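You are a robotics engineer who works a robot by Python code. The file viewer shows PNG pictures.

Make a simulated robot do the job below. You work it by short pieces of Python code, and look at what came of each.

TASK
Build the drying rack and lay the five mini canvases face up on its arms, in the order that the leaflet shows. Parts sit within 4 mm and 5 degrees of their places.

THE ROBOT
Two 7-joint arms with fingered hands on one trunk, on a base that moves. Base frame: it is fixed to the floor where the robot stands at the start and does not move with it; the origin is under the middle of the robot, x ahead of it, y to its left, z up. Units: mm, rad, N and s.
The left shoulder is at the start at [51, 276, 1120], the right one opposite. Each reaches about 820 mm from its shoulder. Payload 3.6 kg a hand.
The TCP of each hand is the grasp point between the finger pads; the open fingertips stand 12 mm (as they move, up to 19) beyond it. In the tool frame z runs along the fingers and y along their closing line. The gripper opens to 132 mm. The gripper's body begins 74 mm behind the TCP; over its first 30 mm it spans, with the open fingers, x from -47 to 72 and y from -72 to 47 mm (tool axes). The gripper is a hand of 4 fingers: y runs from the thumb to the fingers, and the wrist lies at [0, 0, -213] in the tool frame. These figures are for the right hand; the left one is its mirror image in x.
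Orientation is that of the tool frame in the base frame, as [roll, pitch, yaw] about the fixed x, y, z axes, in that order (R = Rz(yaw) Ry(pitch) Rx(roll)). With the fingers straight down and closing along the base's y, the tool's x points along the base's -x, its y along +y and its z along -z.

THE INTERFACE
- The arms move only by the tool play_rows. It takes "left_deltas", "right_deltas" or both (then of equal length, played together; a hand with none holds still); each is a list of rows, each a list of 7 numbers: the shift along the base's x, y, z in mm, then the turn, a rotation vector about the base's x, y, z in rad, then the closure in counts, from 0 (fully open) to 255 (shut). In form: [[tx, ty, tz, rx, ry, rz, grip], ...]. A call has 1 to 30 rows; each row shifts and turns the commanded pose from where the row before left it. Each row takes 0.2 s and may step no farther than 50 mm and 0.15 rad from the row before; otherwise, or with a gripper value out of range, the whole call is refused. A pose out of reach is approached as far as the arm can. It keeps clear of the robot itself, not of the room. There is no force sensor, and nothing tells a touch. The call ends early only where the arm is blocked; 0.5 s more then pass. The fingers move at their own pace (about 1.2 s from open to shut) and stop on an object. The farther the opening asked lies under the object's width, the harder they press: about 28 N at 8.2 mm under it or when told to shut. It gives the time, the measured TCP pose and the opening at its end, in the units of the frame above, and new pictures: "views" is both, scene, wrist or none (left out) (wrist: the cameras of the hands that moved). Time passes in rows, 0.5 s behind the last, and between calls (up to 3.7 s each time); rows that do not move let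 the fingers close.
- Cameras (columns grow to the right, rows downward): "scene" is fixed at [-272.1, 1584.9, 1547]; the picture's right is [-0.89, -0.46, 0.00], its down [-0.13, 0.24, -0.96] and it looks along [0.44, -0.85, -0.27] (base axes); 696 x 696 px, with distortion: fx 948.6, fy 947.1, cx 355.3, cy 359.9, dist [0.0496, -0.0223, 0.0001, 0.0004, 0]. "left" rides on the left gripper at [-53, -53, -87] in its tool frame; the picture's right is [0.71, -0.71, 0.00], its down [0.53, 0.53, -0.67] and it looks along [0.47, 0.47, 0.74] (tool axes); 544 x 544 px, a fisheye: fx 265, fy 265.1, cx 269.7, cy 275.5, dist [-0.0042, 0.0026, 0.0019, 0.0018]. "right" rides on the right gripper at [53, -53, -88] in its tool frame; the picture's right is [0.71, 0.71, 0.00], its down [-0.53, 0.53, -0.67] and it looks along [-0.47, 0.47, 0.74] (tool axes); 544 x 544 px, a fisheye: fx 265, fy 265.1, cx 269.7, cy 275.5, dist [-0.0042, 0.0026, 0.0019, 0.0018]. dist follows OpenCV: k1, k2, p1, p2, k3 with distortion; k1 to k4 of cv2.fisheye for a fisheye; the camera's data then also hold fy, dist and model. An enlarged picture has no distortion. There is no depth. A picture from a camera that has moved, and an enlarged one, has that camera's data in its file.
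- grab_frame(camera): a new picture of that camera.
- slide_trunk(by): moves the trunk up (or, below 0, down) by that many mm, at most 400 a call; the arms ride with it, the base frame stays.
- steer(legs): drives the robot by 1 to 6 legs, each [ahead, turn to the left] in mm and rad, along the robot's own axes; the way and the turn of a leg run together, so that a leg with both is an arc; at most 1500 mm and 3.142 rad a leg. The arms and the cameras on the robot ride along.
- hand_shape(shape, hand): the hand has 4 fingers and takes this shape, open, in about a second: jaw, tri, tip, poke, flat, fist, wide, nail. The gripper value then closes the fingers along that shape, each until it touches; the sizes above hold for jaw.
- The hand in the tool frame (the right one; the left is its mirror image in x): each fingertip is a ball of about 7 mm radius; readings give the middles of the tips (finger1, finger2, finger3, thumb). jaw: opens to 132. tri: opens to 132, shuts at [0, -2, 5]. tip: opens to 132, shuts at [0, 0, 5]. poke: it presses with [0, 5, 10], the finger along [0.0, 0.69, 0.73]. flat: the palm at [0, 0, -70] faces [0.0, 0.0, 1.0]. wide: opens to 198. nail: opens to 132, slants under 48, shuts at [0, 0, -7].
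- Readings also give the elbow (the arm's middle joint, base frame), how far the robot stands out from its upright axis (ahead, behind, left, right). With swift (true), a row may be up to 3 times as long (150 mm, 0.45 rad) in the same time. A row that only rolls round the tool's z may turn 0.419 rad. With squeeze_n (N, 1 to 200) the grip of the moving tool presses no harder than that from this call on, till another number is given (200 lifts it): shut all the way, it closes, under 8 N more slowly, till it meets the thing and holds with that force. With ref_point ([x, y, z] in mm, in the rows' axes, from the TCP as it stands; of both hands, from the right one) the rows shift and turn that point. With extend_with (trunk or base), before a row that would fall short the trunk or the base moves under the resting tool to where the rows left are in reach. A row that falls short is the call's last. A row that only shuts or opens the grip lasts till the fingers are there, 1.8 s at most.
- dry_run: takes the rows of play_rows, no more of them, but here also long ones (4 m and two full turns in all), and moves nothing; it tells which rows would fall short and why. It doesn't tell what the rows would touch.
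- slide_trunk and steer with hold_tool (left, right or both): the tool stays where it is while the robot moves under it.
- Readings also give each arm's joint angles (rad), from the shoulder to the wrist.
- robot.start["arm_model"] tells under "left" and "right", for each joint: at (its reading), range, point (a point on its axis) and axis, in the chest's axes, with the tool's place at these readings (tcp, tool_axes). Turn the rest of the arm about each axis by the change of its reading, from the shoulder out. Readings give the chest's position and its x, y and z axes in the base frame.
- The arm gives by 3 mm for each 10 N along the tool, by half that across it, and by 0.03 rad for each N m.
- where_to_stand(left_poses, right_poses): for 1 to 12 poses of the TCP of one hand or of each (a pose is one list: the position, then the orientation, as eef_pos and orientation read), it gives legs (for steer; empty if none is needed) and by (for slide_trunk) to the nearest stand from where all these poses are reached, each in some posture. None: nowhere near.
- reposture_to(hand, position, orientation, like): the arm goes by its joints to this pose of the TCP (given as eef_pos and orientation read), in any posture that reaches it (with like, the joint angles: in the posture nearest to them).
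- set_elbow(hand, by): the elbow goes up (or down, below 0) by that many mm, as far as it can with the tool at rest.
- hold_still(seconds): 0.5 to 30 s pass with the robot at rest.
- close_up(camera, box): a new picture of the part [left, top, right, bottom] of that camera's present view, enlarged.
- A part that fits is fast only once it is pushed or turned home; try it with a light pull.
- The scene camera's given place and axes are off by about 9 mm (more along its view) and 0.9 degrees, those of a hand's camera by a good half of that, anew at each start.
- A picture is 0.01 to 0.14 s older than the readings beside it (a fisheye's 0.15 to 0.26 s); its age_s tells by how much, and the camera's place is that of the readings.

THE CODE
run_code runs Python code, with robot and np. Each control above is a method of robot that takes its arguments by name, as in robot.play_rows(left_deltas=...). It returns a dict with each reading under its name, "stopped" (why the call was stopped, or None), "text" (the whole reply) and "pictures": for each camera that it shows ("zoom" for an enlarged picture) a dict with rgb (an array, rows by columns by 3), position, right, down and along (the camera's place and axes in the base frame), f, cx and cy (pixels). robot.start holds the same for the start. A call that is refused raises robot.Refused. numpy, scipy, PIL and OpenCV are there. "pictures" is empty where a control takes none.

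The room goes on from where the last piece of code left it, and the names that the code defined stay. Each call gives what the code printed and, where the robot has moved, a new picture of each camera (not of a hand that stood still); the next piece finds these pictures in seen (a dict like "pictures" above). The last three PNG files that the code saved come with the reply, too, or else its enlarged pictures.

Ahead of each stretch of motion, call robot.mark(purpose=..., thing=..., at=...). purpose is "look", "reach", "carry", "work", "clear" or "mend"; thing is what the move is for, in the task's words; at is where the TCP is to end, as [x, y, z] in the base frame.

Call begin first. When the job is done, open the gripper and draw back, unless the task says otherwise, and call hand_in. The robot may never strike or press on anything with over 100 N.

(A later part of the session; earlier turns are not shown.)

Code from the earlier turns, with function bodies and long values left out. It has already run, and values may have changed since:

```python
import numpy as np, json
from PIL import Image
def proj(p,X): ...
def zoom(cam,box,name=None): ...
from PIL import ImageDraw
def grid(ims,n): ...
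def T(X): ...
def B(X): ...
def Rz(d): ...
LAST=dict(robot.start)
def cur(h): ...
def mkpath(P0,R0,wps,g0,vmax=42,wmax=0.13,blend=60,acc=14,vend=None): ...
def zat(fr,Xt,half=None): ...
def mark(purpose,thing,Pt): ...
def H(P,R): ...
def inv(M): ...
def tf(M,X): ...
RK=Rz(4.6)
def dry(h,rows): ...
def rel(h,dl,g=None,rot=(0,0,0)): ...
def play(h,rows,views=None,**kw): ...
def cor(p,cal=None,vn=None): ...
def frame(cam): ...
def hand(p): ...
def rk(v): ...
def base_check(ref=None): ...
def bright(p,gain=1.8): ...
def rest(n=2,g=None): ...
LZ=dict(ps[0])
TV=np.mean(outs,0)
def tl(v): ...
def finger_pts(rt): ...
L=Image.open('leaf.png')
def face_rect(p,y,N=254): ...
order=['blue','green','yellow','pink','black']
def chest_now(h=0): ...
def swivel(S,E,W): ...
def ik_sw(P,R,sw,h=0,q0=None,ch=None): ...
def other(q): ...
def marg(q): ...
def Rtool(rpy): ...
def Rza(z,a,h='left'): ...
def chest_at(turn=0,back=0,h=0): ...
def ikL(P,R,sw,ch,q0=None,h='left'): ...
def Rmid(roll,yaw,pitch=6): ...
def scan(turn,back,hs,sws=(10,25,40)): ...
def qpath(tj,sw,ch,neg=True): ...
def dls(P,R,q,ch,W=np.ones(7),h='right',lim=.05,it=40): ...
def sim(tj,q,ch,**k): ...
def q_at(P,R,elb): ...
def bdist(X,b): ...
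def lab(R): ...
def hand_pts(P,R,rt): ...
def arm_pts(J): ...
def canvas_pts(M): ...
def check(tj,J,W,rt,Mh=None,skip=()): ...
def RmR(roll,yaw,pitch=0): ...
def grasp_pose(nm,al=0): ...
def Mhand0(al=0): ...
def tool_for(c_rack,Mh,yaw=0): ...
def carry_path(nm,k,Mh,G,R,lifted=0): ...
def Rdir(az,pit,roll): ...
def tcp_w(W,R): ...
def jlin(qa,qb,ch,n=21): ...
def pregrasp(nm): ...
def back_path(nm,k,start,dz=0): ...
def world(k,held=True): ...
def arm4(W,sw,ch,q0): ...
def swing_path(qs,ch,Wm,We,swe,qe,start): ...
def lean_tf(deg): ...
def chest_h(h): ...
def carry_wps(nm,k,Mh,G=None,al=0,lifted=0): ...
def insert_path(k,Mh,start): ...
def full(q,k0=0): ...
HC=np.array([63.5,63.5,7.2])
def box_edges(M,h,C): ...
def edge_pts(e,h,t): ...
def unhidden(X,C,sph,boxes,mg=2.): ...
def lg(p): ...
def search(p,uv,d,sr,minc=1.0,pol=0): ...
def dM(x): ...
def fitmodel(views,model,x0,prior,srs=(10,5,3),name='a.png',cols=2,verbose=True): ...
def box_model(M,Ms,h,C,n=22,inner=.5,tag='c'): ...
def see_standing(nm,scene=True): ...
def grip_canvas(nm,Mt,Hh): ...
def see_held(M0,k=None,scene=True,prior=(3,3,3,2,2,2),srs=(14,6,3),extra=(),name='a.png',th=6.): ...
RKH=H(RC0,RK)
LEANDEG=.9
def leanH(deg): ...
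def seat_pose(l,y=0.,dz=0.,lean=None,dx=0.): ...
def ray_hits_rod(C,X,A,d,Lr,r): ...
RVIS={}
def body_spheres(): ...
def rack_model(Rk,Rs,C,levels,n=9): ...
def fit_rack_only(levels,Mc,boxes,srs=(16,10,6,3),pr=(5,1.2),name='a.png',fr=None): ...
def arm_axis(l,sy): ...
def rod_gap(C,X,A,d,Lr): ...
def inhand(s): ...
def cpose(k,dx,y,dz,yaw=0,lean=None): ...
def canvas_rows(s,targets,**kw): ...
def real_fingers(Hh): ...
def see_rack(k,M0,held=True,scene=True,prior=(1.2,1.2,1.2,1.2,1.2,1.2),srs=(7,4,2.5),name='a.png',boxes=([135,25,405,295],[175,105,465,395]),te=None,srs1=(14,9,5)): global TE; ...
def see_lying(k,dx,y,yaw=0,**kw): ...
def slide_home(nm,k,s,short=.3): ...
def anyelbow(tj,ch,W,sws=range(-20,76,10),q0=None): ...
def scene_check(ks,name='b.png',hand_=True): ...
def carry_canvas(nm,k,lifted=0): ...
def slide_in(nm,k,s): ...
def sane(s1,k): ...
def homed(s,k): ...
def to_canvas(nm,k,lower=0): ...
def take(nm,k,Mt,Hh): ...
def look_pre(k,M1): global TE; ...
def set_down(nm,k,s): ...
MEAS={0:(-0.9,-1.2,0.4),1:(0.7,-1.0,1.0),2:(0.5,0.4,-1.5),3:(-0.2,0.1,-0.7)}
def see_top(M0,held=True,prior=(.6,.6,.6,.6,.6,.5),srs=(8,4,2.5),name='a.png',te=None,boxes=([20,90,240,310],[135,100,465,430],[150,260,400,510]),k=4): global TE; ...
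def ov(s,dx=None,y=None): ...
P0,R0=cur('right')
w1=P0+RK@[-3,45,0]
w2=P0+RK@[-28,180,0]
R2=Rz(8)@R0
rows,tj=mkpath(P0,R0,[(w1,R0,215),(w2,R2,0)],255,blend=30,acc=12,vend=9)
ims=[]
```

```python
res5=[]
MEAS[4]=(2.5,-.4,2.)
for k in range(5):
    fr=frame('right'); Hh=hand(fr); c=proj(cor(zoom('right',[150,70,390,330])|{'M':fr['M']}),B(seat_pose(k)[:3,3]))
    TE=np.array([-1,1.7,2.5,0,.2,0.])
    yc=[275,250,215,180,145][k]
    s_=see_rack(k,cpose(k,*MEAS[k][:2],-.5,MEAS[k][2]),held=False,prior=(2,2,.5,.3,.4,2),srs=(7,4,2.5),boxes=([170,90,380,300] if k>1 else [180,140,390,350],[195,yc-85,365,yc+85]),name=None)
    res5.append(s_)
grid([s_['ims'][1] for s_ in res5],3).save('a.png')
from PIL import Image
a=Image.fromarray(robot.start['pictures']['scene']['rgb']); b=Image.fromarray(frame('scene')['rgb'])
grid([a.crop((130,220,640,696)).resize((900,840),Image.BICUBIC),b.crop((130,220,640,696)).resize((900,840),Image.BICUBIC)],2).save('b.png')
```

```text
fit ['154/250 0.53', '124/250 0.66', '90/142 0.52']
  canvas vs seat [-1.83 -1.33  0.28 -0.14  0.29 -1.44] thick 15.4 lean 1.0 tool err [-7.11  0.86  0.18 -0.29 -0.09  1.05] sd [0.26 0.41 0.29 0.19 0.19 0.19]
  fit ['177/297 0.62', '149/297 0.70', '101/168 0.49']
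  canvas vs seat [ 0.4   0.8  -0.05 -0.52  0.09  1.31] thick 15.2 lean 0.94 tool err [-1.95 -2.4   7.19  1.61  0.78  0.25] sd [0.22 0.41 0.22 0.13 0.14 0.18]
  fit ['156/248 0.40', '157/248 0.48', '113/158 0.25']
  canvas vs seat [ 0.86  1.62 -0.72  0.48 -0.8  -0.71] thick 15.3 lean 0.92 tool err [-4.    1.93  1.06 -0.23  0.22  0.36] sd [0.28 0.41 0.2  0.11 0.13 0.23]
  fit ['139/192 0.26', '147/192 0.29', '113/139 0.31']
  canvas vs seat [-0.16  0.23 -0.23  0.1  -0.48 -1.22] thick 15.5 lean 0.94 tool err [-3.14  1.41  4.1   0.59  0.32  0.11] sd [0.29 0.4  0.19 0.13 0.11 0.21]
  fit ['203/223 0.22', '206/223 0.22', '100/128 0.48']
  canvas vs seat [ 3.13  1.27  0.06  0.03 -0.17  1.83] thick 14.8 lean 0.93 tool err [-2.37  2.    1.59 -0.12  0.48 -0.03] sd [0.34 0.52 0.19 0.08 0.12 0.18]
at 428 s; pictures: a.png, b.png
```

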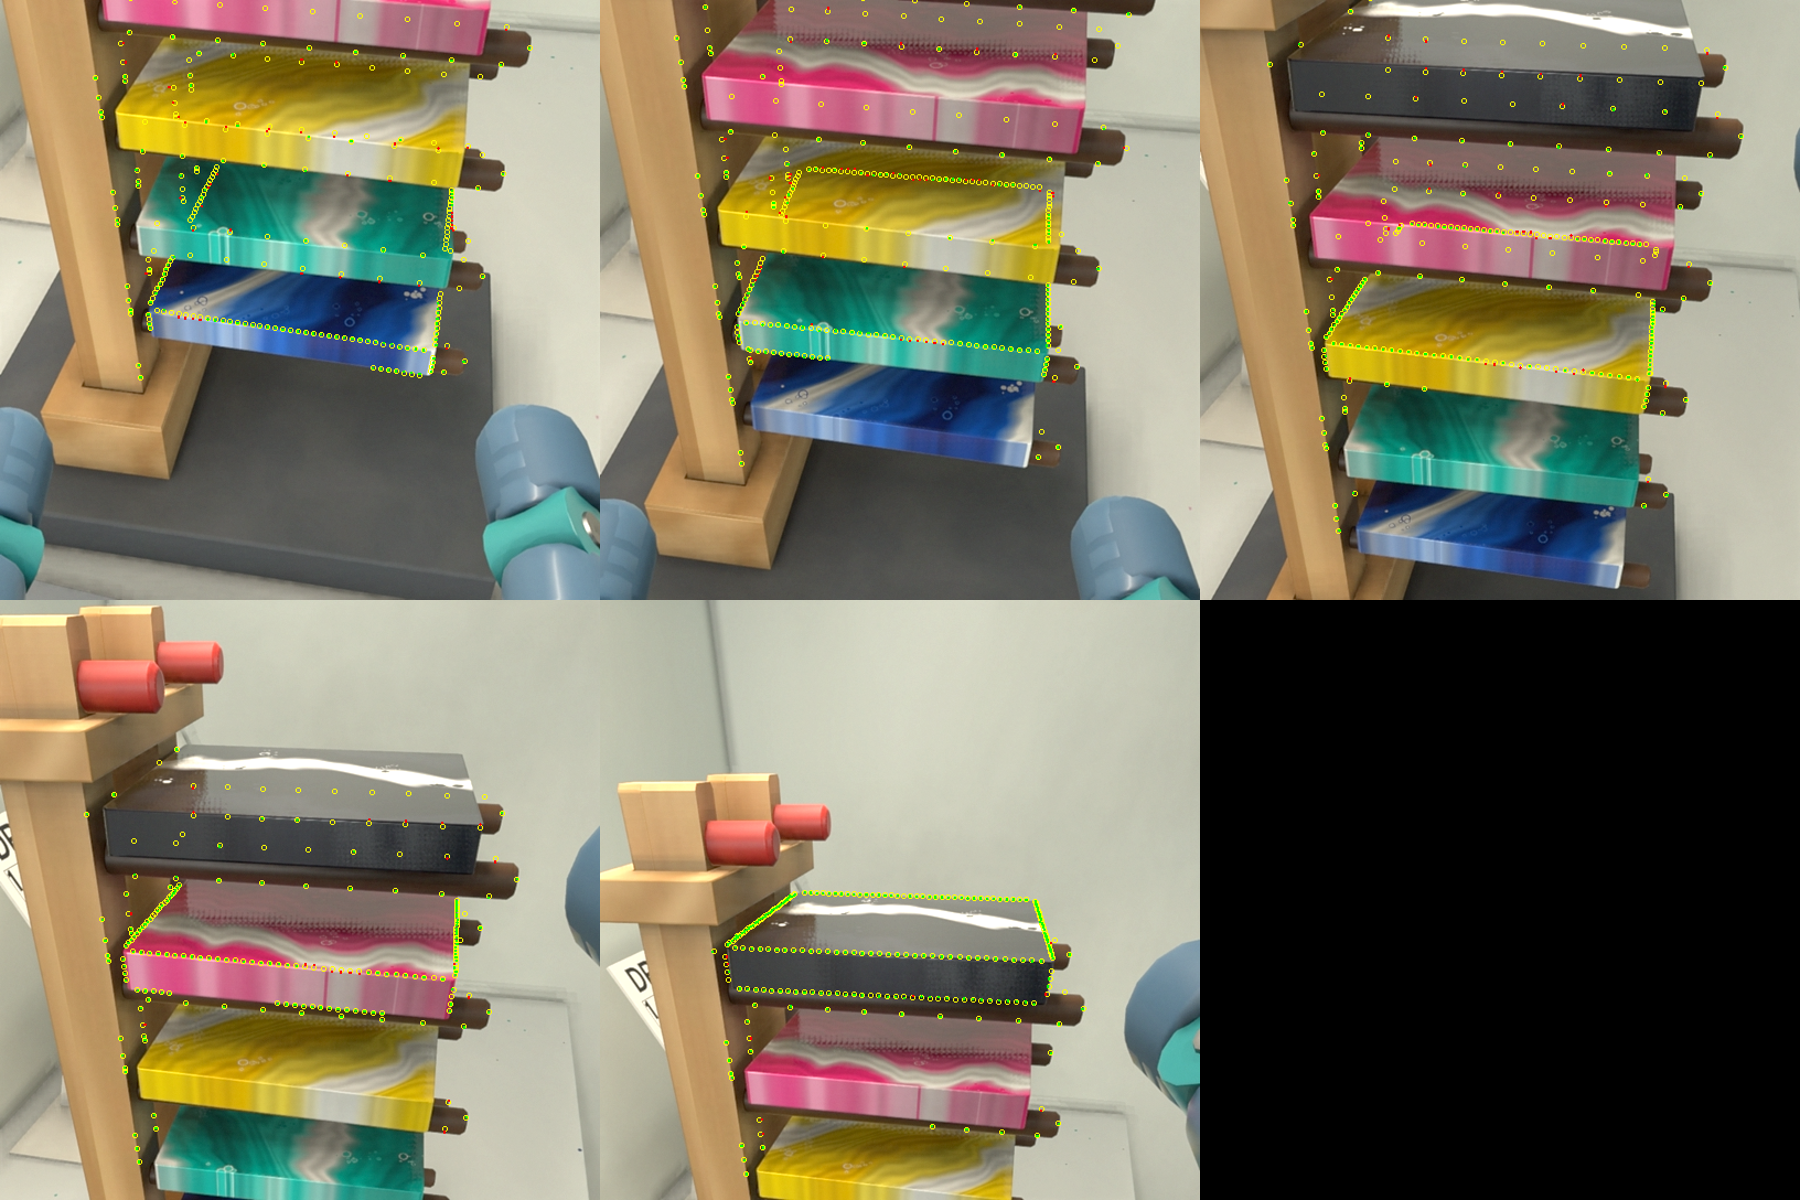

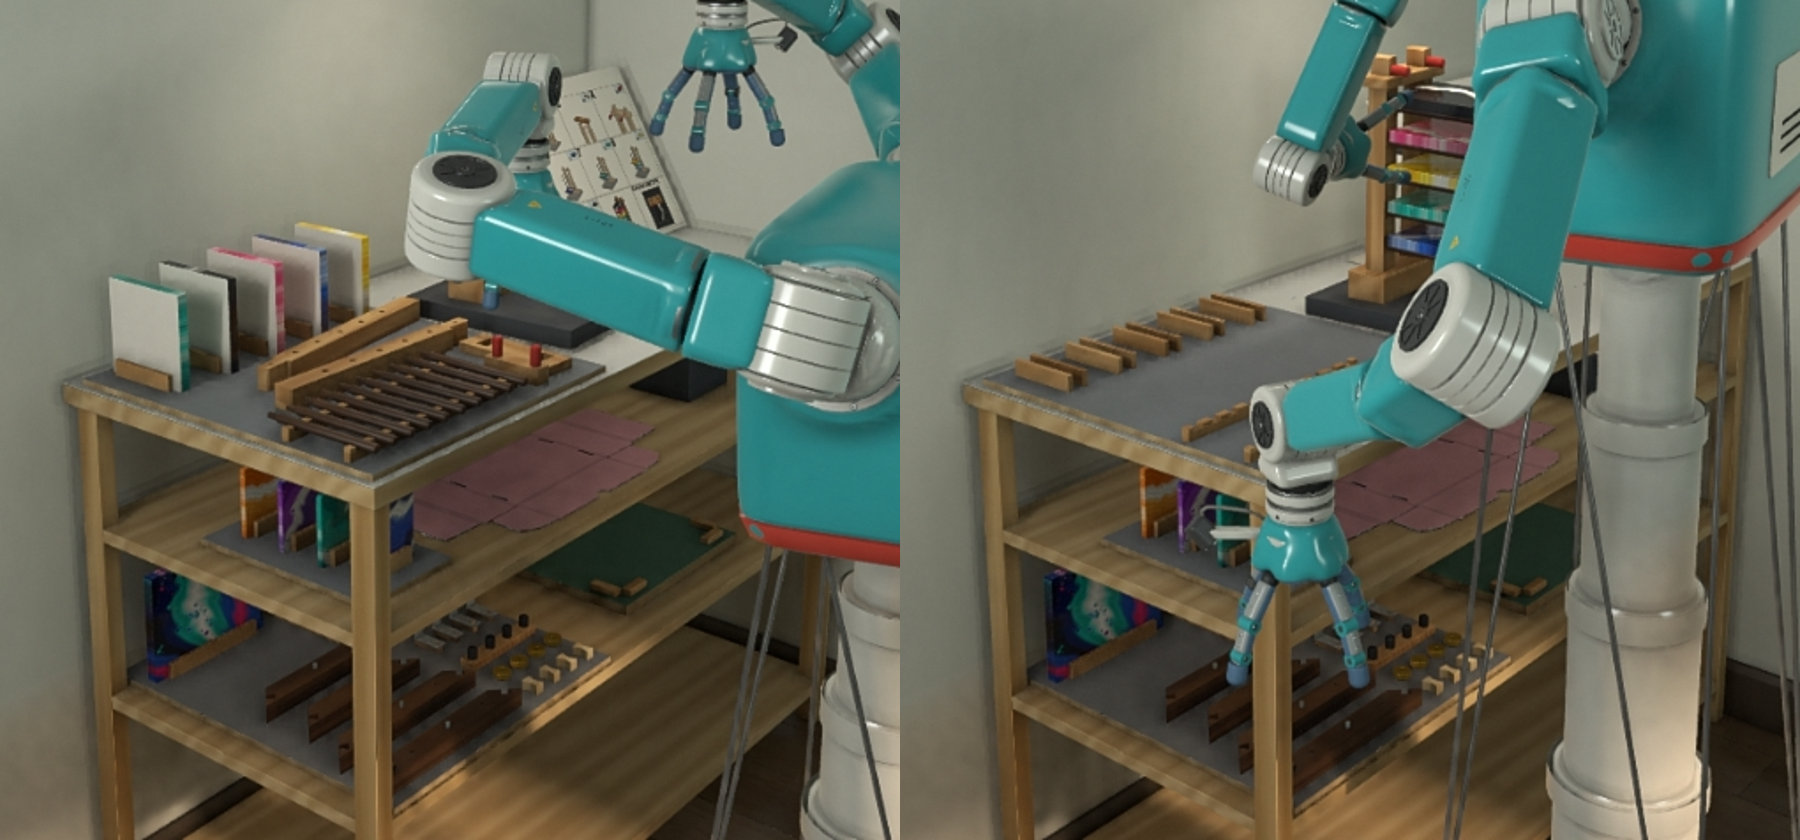

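```python
def see_all(name='a.png',srs=(9,5,2.5),te=(-2.5,1.5,2.5,0,.3,0),x_init=None):
    RVIS.clear(); fr=frame('right'); Hh=hand(fr); sph=real_fingers(Hh); views=[]
    for b in ([165,80,365,280],[195,100,365,270],[205,170,365,330],[190,230,350,390]): p=zoom('right',b); p['M']=fr['M']; views.append(dict(p=p,sph=sph,k=p['f']/600,gain=1.3,hand=True))
    a,b=hand_pts(Hh[:3,3],Hh[:3,:3],73); c,d=body_spheres(); cc,Rc=chest_now(); fs=frame('scene'); sp2=(np.r_[sph[0],a[:0],c],np.r_[sph[1]+4,b[:0],d-4])
    for z in(255,110): views.append(dict(p=zat(fs,rk([-60,0,z]),55),sph=sp2,gain=1.4,hand=False))
    piv=H(Hh[:3,3],np.eye(3))
    # x: 0-5 tool, 6 lean, 7-9 scene shift, 10-11 half size / half thickness, 12-16 cap, 17.. canvases (dx,y,z,roll,pitch,yaw), 47 arm droop, 48 arm length
    def objs(x,v):
        S=inv(piv@dM(x[:6])@inv(piv)) if v['hand'] else H(x[7:10],np.eye(3)); ln=LEANDEG+x[6]; Rk=S@RKH@leanH(ln)
        o=[('c',S@seat_pose(l,lean=ln)@dM(x[17+6*l:23+6*l]),HC+[x[10],x[10],x[11]],26) for l in range(5)]
        o+=[('cap',Rk@H([x[12],x[13],312],Rz(x[14])),np.array([25+x[15],75+x[16],7.]),16)]+[('ten',Rk@H([0,45*sy,331.],np.eye(3)),np.array([15,9,12.]),6) for sy in(1,-1)]
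        o+=[('blk',S@RKH@H([0,0,20],np.eye(3)),np.array([30,80,20.]),14)]
        return o,Rk
    def model(x,vi,C,xs):
        v=views[vi]; o,Rk=objs(x,v); os_,Rs=objs(xs,v); key=('all',vi,tuple(xs.round(5))); X=[];Tn=[];W=[]; new=key not in RVIS; c_=tf(inv(Rs),C)
        ext=[(tf(Rs,[-27,45*sy,326]),RK,[14,6,6]) for sy in(1,-1)]+([] if v['hand'] else [(cc+[0,0,-10],Rc,[125,215,165])])
        for i,((t,M,h,n),(_,Ms,hs,_)) in enumerate(zip(o,os_)):
            for e in box_edges(Ms,hs,C):
                if t=='ten' and e[0]!=2: continue
                tt=np.linspace(-.9,.9,n) if (hs[e[0]]>19 or t=='ten') else np.linspace(-.55,.55,5); hh=h-(.45*np.array([1,1,0]) if t=='ten' else 0)
                X.append(tf(M,edge_pts(e,hh,tt))); Tn.append(np.tile(M[:3,e[0]],(len(tt),1)))
                if new:
                    w=np.full(len(tt),(1 if e[5] else .5)*(1 if t=='c' else .6)); bx=[(M2[:3,3],M2[:3,:3],h2+(0 if t2!='ten' else np.array([0,0,2]))) for j,(t2,M2,h2,_) in enumerate(os_) if j!=i]+ext+[(tf(Rs,[0,45*sy,172]),RK,[15,15,132]) for sy in(1,-1)]
                    w[~unhidden(X[-1],C,None,bx,mg=1.)]=0; Xr=tf(inv(Rs),X[-1])
                    for l in range(5):
                        for sy in(1,-1): g,t_,Lx=rod_gap(c_,Xr,*arm_axis(l,sy),150); w[(g<7.5)&(t_<Lx)&(t_>0)]=0; w[(e[0]==0)&e[5]&(np.abs(g-6)<1.3)]=0
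                    W.append(w)
        b=rack_model(Rk,Rs,C,list(range(5)),n=12); Xb=b[0].copy(); isarm=np.array([t[0]!='post' for t in b[3]]); tip=np.array([t[0]=='e' for t in b[3]]); loc=tf(inv(Rk),Xb)
        Xb[isarm]+=np.outer((loc[isarm,0]+15)*np.radians(x[47]),Rk[:3,2]); Xb[tip]-=x[48]*Rk[:3,0]; X.append(Xb); Tn.append(b[1])
        if new:
            w=b[2]*np.array([t[2:]!=(15,15) or v['hand'] for t in b[3]]); w[~unhidden(Xb,C,None,[(M2[:3,3],M2[:3,:3],h2) for t2,M2,h2,_ in os_]+ext,mg=1.5)]=0; W.append(w); RVIS[key]=np.concatenate(W)
        w=RVIS[key]; X=np.concatenate(X); Tn=np.concatenate(Tn); ok=w>0
        return X[ok],Tn[ok],w[ok],None
    x0=np.zeros(49); x0[:6]=te; x0[47]=.3
    for l in range(5): x0[17+6*l:23+6*l]=[MEAS[l][0],MEAS[l][1],-.5,0,-.5,MEAS[l][2]]
    pr=np.array([2.5]*3+[.5]*3+[.12]+[.6]*3+[.3,.3]+[1,.8,.4,.5,.5]+[2,2,.4,.25,.3,1.5]*5+[.4,.6])
    x,sd,o=fitmodel(views,model,x0,pr,srs=srs,name=name,cols=3)
    print('tool',x[:6].round(2),'lean',round(LEANDEG+x[6],2),'scene',x[7:10].round(2),'size',x[10:12].round(2),'cap',x[12:17].round(2),'droop+',x[47].round(2),'arm len+',x[48].round(2))
    for l in range(5):
        M=seat_pose(l,lean=LEANDEG+x[6])@dM(x[17+6*l:23+6*l]); nom=np.array([-86.5,0,75.2+50*l+6+HC[2]])
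        eb=tf(inv(RKH),M[:3,3])-nom; ep=tf(inv(RKH@leanH(LEANDEG+x[6])),M[:3,3])-nom
        print(order[l],x[17+6*l:23+6*l].round(2),'sd',sd[17+6*l:20+6*l].round(2),'| vs posts',ep.round(1),round(np.linalg.norm(ep),2),'| vs base',eb.round(1),round(np.linalg.norm(eb),2))
    return x
xa=see_all()
for k in ['LZ','crops','crops2','ZL']:
    v=globals()[k]; print(k,type(v),len(v),(list(v.keys()) if isinstance(v,dict) else type(v[0])))
```

```text
fit ['475/721 0.31', '430/721 0.32', '387/721 0.28', '236/721 0.30', '231/428 0.20', '278/428 0.19']
tool [-2.52  0.52  0.61 -0.06  0.09  0.02] lean 0.98 scene [0.   0.46 0.36] size [-0.15  0.36] cap [ 0.96 -0.66 -0.01  0.04 -0.06] droop+ 0.39 arm len+ -0.46
blue [-0.91 -1.69 -0.95  0.02 -0.53 -0.53] sd [0.2  0.3  0.24] | vs posts [-0.9 -1.7 -1.3] 2.34 | vs base [-2.  -1.7 -2.8] 3.88
green [ 0.61 -0.35 -0.97 -0.02 -0.64  1.18] sd [0.18 0.29 0.21] | vs posts [ 0.6 -0.3 -1.3] 1.52 | vs base [-1.4 -0.3 -2.8] 3.16
yellow [ 0.62  0.6  -0.94  0.02 -0.82 -1.53] sd [0.16 0.38 0.17] | vs posts [ 0.6  0.6 -1.3] 1.57 | vs base [-2.2  0.6 -2.8] 3.62
pink [ 0.22 -0.17 -0.63 -0.04 -0.61 -1.22] sd [0.15 0.36 0.15] | vs posts [ 0.2 -0.2 -1. ] 1.05 | vs base [-3.5 -0.2 -2.5] 4.29
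black [ 3.15 -0.76 -0.95  0.1  -0.64  1.88] sd [0.16 0.43 0.13] | vs posts [ 3.2 -0.8 -1.3] 3.5 | vs base [-1.4 -0.8 -2.8] 3.19
LZ <class 'dict'> 11 ['position', 'right', 'down', 'along', 'f', 'cx', 'cy', 'age_s', 'rgb', 'cam', 'avg']
crops <class 'list'> 5 <class 'tuple'>
crops2 <class 'list'> 5 <class 'tuple'>
ZL <class 'list'> 5 <class 'int'>
at 428 s; pictures: a.png
```

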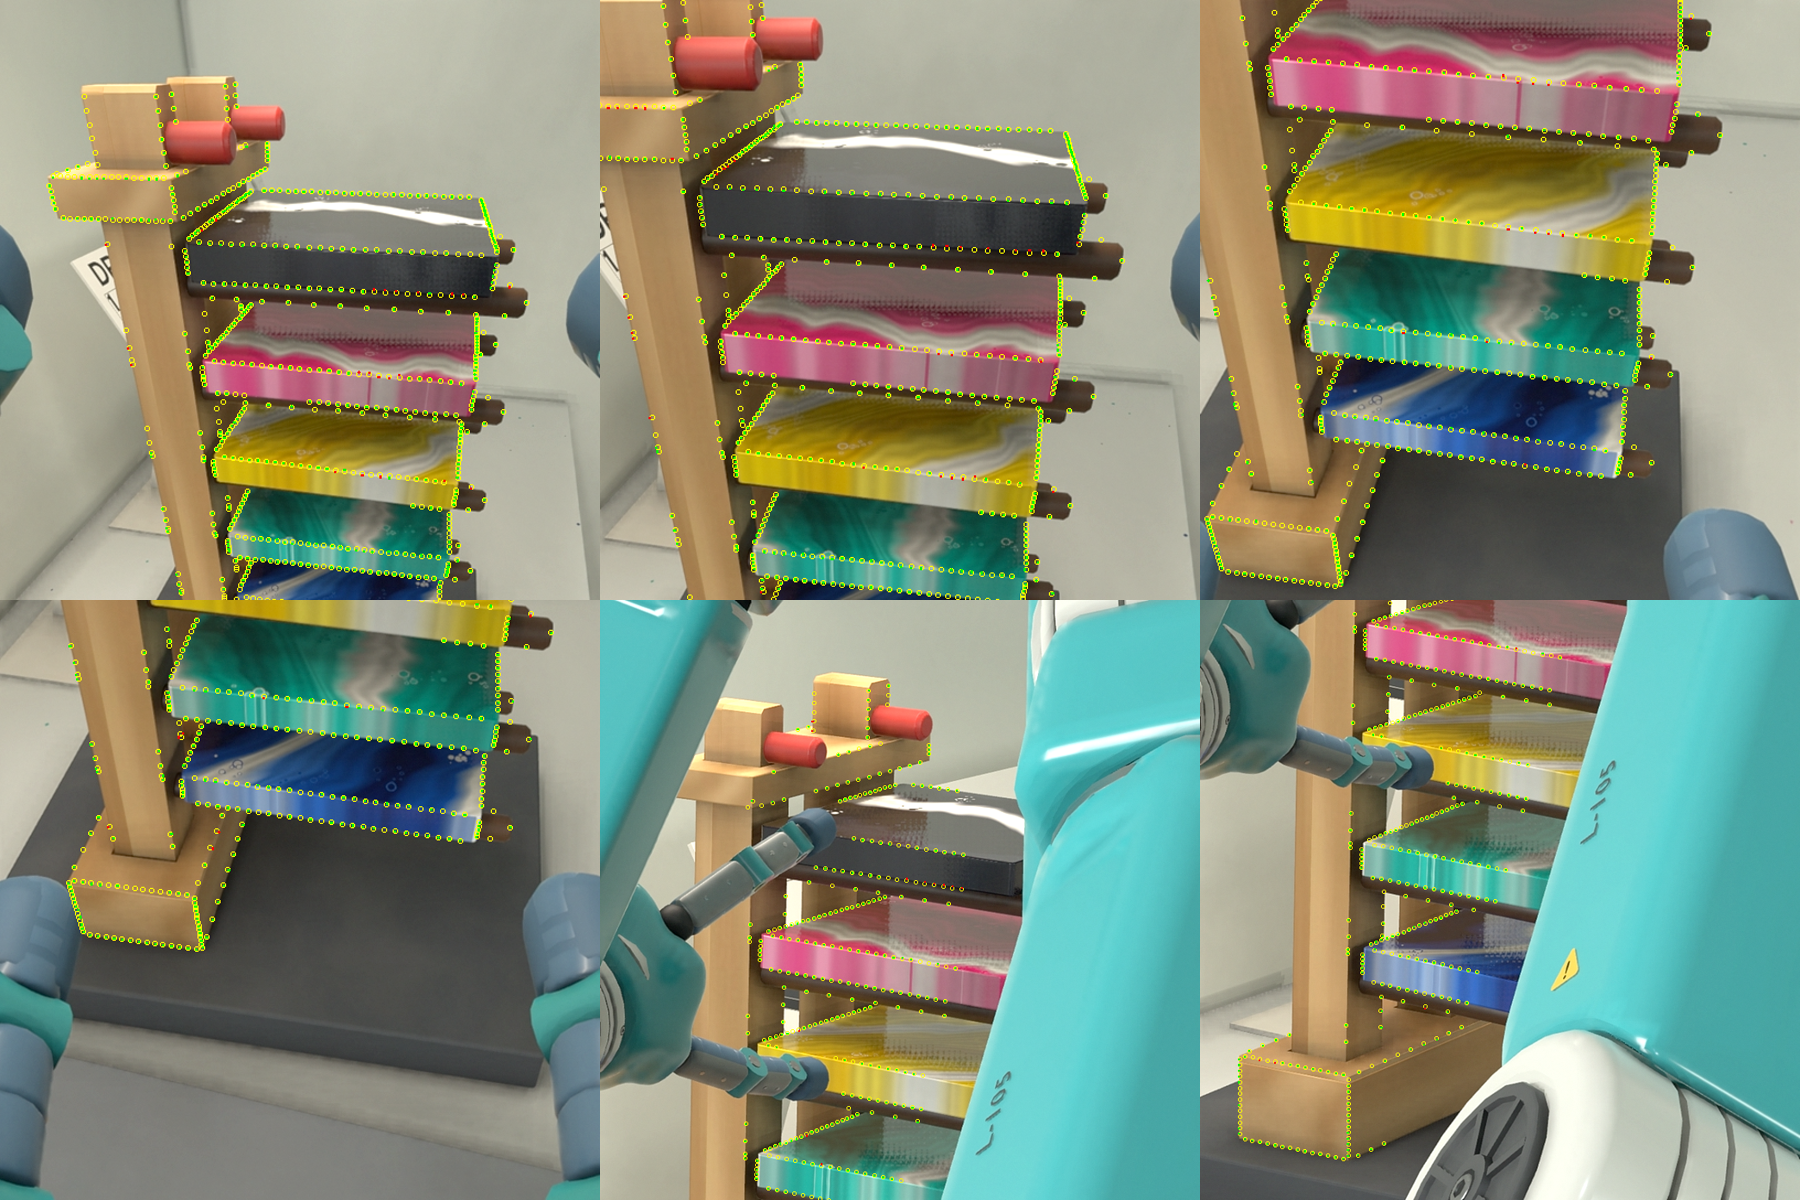

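```python
print(LZ['rgb'].shape,LZ['f'],LZ['cam'],np.array(LZ['avg']).shape)
bright(LZ,1.2).resize((1100,1100),Image.BICUBIC).save('a.png')
cand=[(k,v) for k,v in globals().items() if isinstance(v,dict) and 'rgb' in v]
print([(k,v.get('cam'),int(v['f']),v['rgb'].shape[0]) for k,v in cand])
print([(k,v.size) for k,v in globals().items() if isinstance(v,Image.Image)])
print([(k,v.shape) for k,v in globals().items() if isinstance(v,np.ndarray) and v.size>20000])
```

```text
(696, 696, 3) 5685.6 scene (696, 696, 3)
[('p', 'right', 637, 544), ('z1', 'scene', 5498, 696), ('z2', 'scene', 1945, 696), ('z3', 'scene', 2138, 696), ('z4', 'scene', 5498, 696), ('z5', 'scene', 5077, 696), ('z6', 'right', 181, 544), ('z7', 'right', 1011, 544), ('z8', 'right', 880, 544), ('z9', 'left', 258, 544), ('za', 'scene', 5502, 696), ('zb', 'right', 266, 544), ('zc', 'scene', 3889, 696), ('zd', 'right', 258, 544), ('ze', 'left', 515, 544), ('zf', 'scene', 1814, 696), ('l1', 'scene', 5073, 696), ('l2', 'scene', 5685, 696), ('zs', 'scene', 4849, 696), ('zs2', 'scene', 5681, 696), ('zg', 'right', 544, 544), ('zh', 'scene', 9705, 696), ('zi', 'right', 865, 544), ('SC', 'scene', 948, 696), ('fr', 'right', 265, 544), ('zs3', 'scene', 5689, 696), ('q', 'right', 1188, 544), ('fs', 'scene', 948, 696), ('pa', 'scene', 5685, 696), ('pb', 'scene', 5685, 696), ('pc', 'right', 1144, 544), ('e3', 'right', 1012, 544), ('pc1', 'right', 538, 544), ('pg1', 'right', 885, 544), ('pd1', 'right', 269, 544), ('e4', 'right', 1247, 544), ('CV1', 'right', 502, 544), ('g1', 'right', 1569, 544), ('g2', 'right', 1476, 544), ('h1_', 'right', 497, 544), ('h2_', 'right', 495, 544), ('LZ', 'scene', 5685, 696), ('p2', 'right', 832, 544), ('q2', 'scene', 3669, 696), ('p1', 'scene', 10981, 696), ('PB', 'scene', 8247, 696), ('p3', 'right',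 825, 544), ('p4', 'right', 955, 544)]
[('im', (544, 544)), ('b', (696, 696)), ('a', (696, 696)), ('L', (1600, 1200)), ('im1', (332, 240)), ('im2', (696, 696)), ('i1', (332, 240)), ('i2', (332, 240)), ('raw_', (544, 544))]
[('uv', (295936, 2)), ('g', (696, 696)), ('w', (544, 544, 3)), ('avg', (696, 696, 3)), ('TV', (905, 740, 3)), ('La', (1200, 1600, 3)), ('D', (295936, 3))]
at 428 s; pictures: a.png
```

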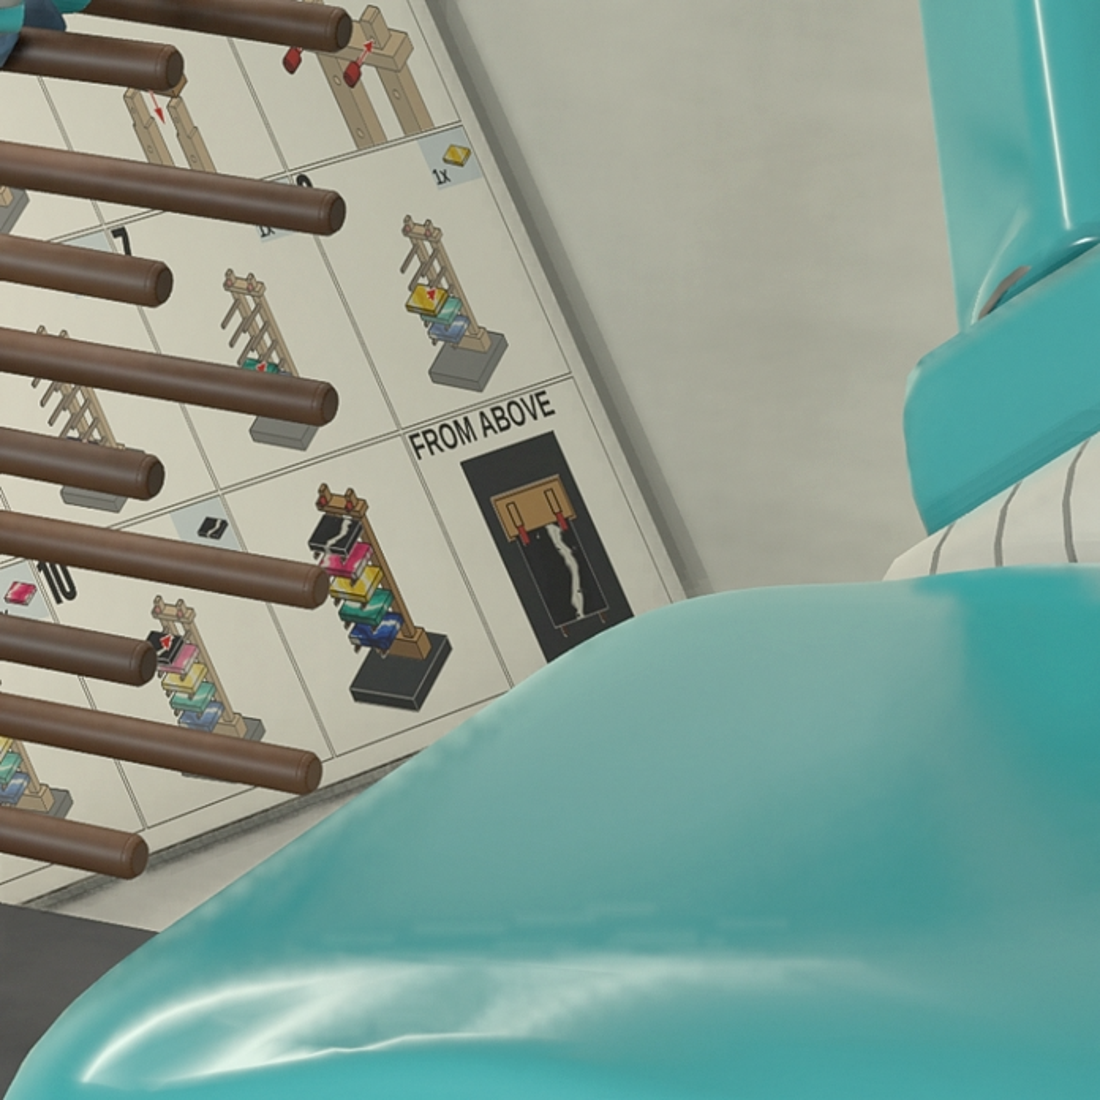

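```python
print(TV.dtype,TV.max())
Image.fromarray(np.clip(TV*1.6,0,255).astype(np.uint8)).resize((1110,1357),Image.BICUBIC).save('a.png')
L.save('b.png')
```

```text
float32 173.77055
at 428 s; pictures: a.png, b.png
```

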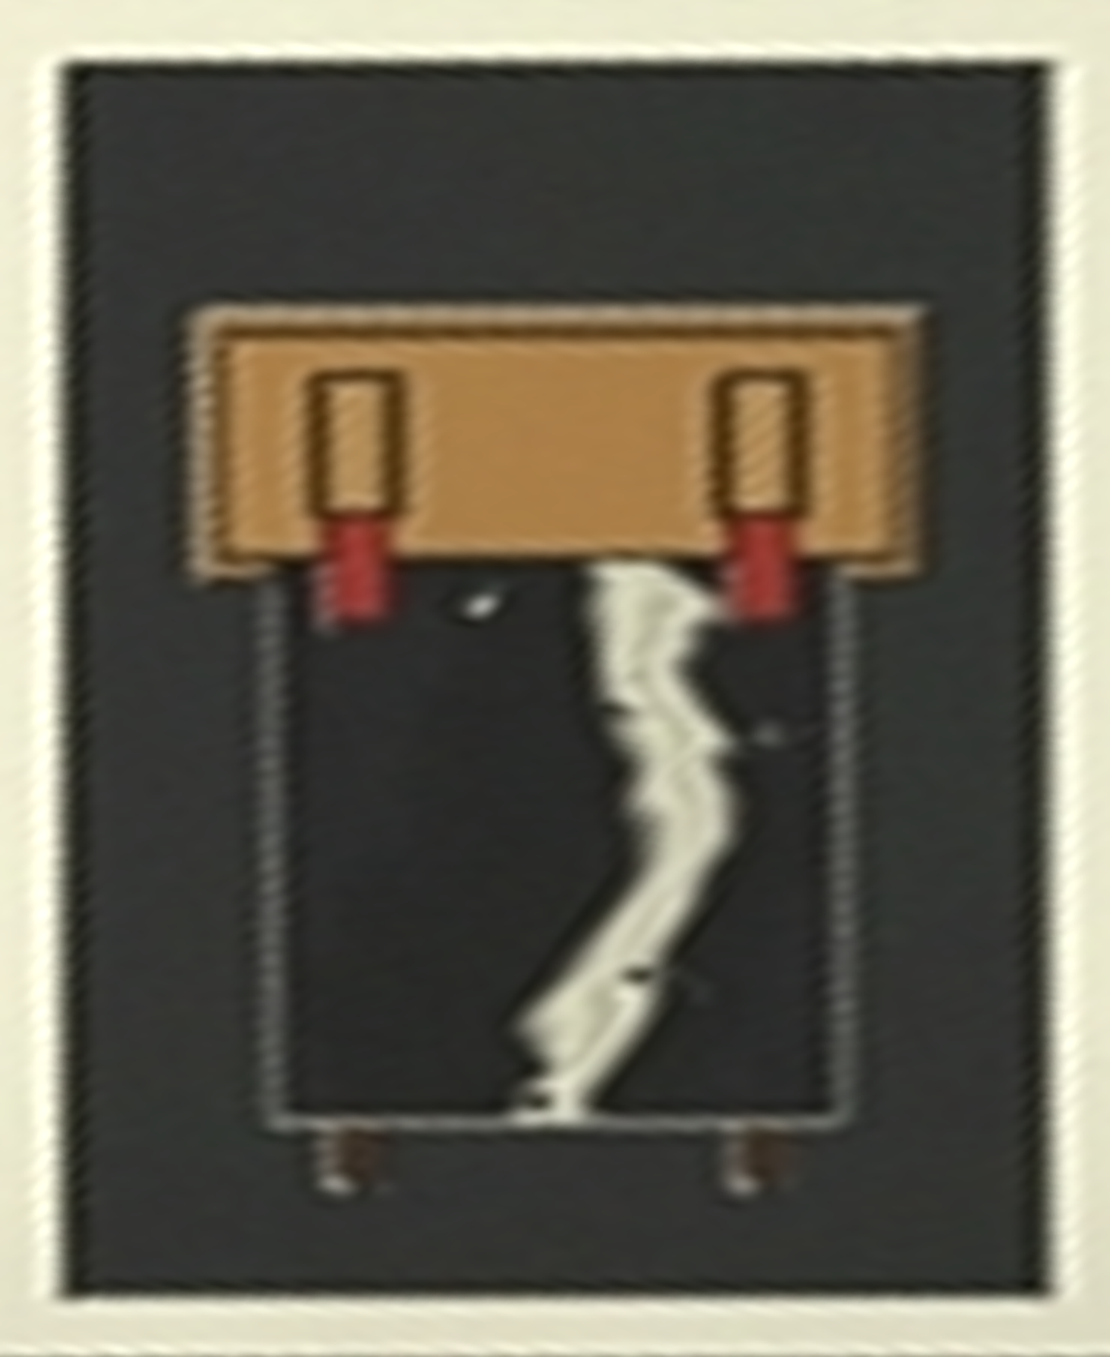

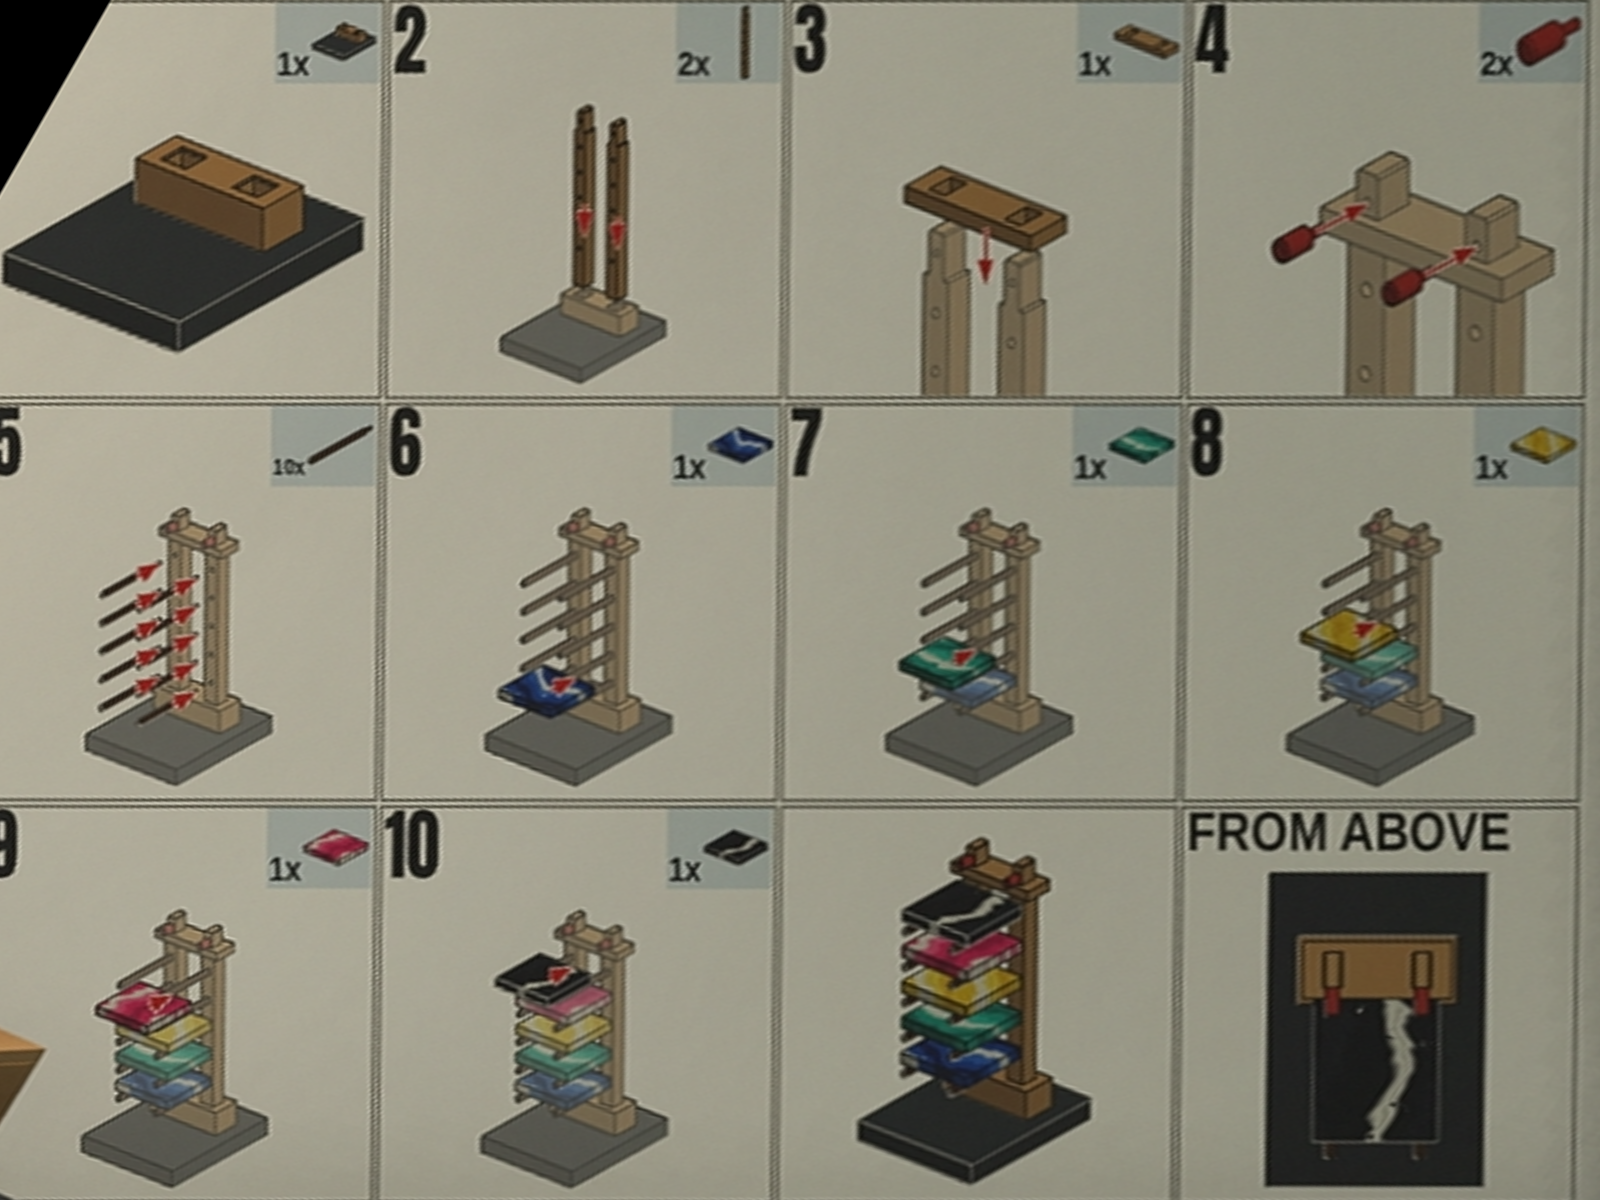

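```python
names=['zs','zs2','zh','zs3','pa','pb','q2','p1','PB','zc','za','zf']
ims=[]
for n_ in names:
    im=bright(globals()[n_],1.4).resize((450,450)); ImageDraw.Draw(im).text((5,5),n_,fill=(255,0,0)); ims.append(im)
grid(ims,4).save('a.png')
sc=[(k,v) for k,v in globals().items() if isinstance(v,(float,np.floating)) and not k.startswith('_')]
print([(k,round(float(v),2)) for k,v in sc])
```

```text
[('TH', -0.22), ('wx', 1038.2), ('zt', 891.2), ('zp', 859.64), ('dist', 688.04), ('t', 1.0), ('ZT', 829.2), ('e', 0.0), ('al', 0.1), ('sw', -60.0), ('CX0', 927.8), ('CZ0', 892.7), ('CTH', 14.5), ('DEP', 9.5), ('sw0', 24.37), ('dev', 294.45), ('sink', 0.0), ('ln', 788.22), ('LEANDEG', 0.9), ('DROOP', 0.3), ('OFF', 10.0), ('TIP', 15.9), ('YAWC', 0.7)]
at 428 s; pictures: a.png
```

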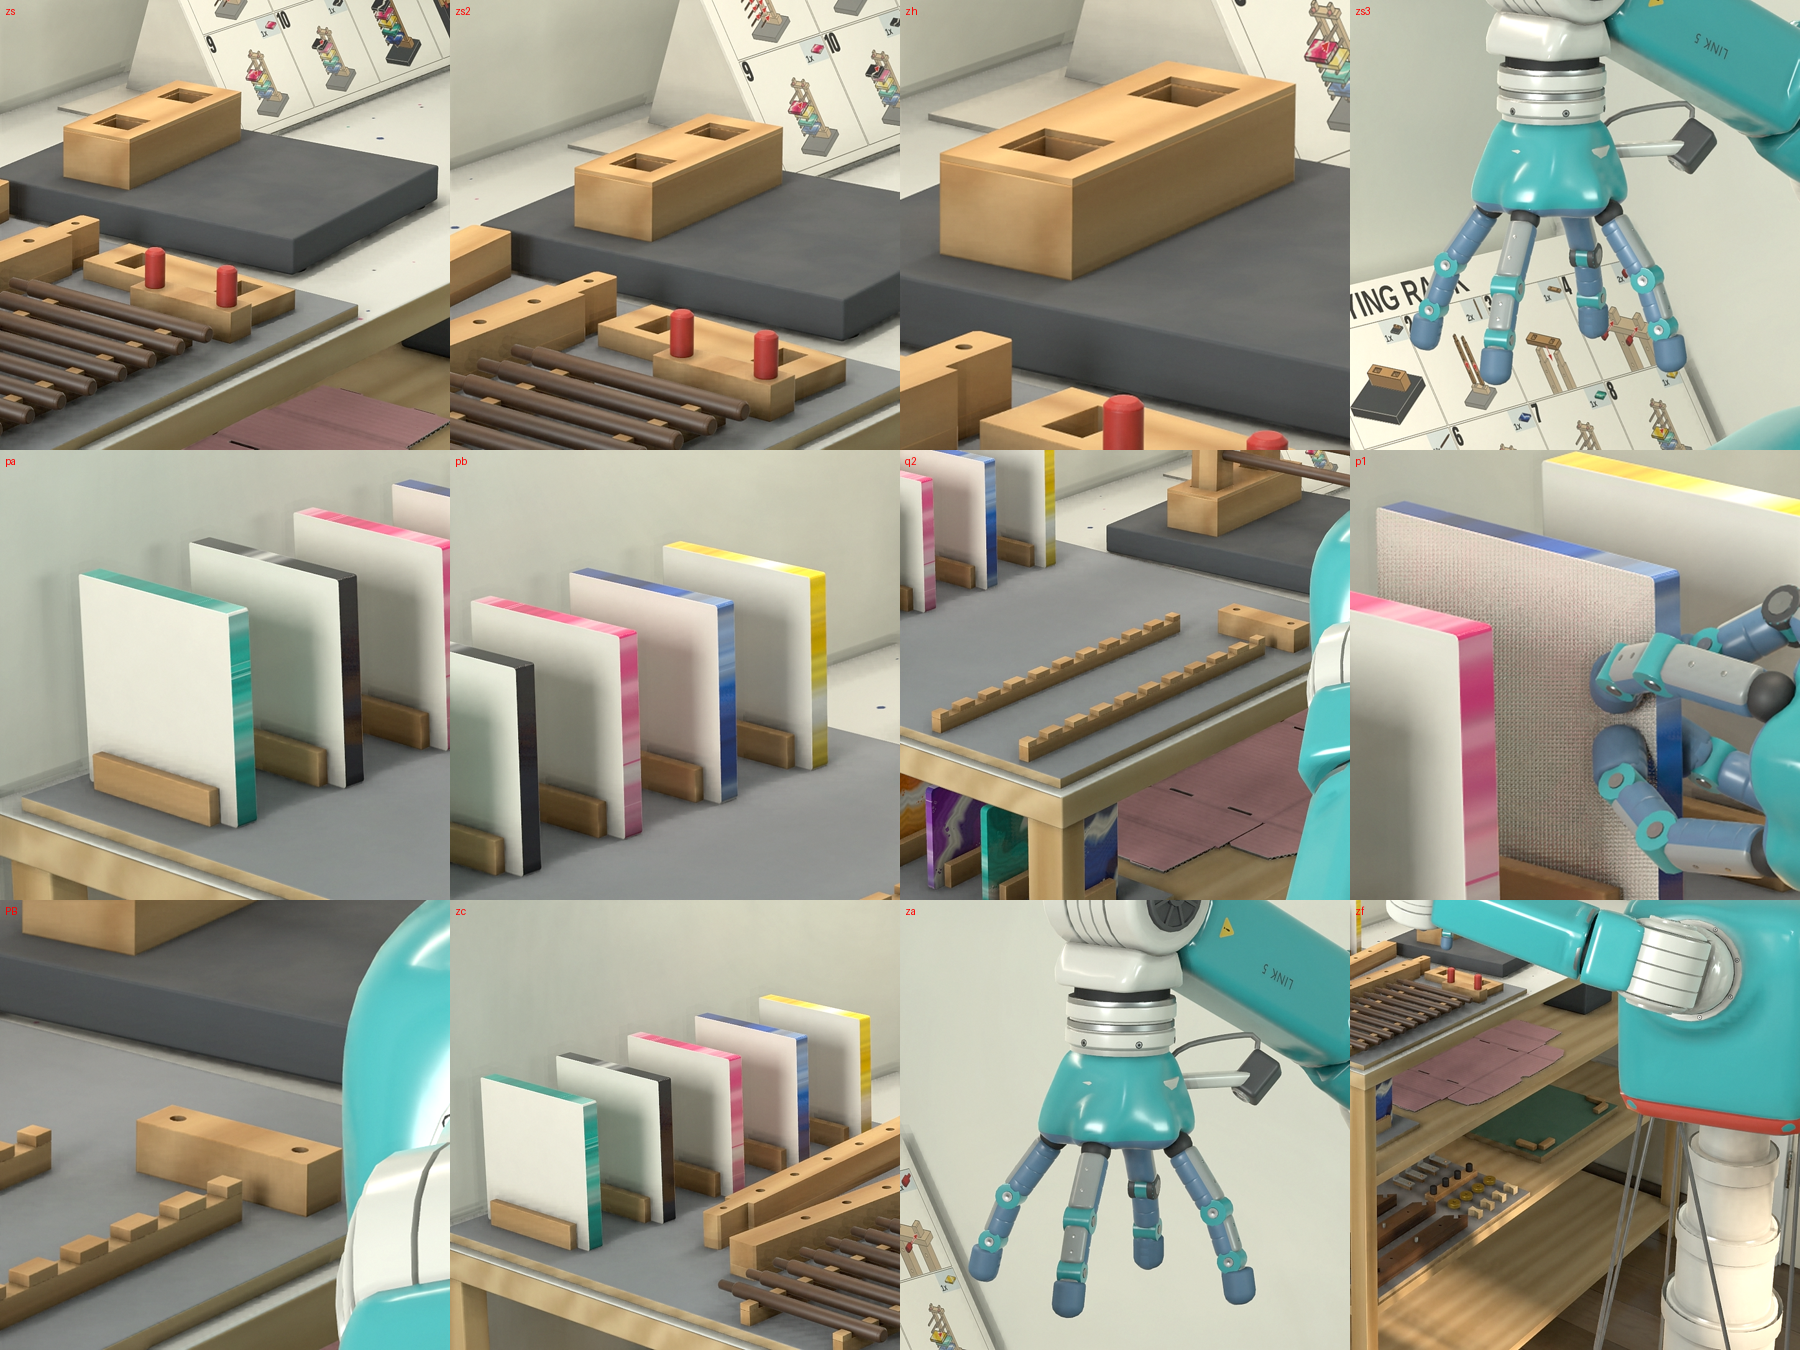

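```python
import linecache
fr=frame('right'); Hh=hand(fr); piv=H(Hh[:3,3],np.eye(3)); S=inv(piv@dM(xa[:6])@inv(piv)); ln=LEANDEG+xa[6]; Rk=S@RKH@leanH(ln)
print('camera in rack',tf(inv(Rk),T(cor(fr)['position'])).round(1))
ims=[]; ZP=[]
for b in ([290,105,381,196],[180,105,271,196]):
    ps_=[zoom('right',b) for _ in range(6)]; p=ps_[0]; p['M']=fr['M']; p['rgb']=np.mean([x['rgb'] for x in ps_],0).round().astype(np.uint8); ZP.append(p); q=cor(p); C=T(q['position']); im=bright(p,2.2).resize((1088,1088),Image.BICUBIC); d=ImageDraw.Draw(im)
    Mc=S@seat_pose(4,lean=ln)@dM(xa[41:47]); X=[box_model(Mc,Mc,HC+[xa[10],xa[10],xa[11]],C,n=40)[0]]
    for l in(3,4):
      for sy in(1,-1):
        A,dd=arm_axis(l,sy); dd=dd+[0,0,-np.radians(xa[47])]; th=np.linspace(0,2*np.pi,24)[:,None]
        for s__,r_ in((150,4.7),(0,6)): X.append(tf(Rk,A+dd*s__+r_*(np.cos(th)*[0,1,0]+np.sin(th)*[0,0,1])))
    for sy in(1,-1):
        for a_,b_ in((-15,15),(15,15),(-15,-15)): X.append(tf(Rk,np.c_[np.full(16,a_),np.full(16,45*sy+b_),np.linspace(230,305,16)]))
    for u in (proj(q,B(np.concatenate(X)))+.5)*2-.5:
        if abs(u).max()<2000: d.ellipse([u[0]-1,u[1]-1,u[0]+1,u[1]+1],fill=(0,255,0))
    ims.append(im)
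ims[0].save('a.png'); ims[1].save('b.png')
```

```text
camera in rack [-126.5  330.4  353.7]
at 428 s; pictures: a.png, b.png
```

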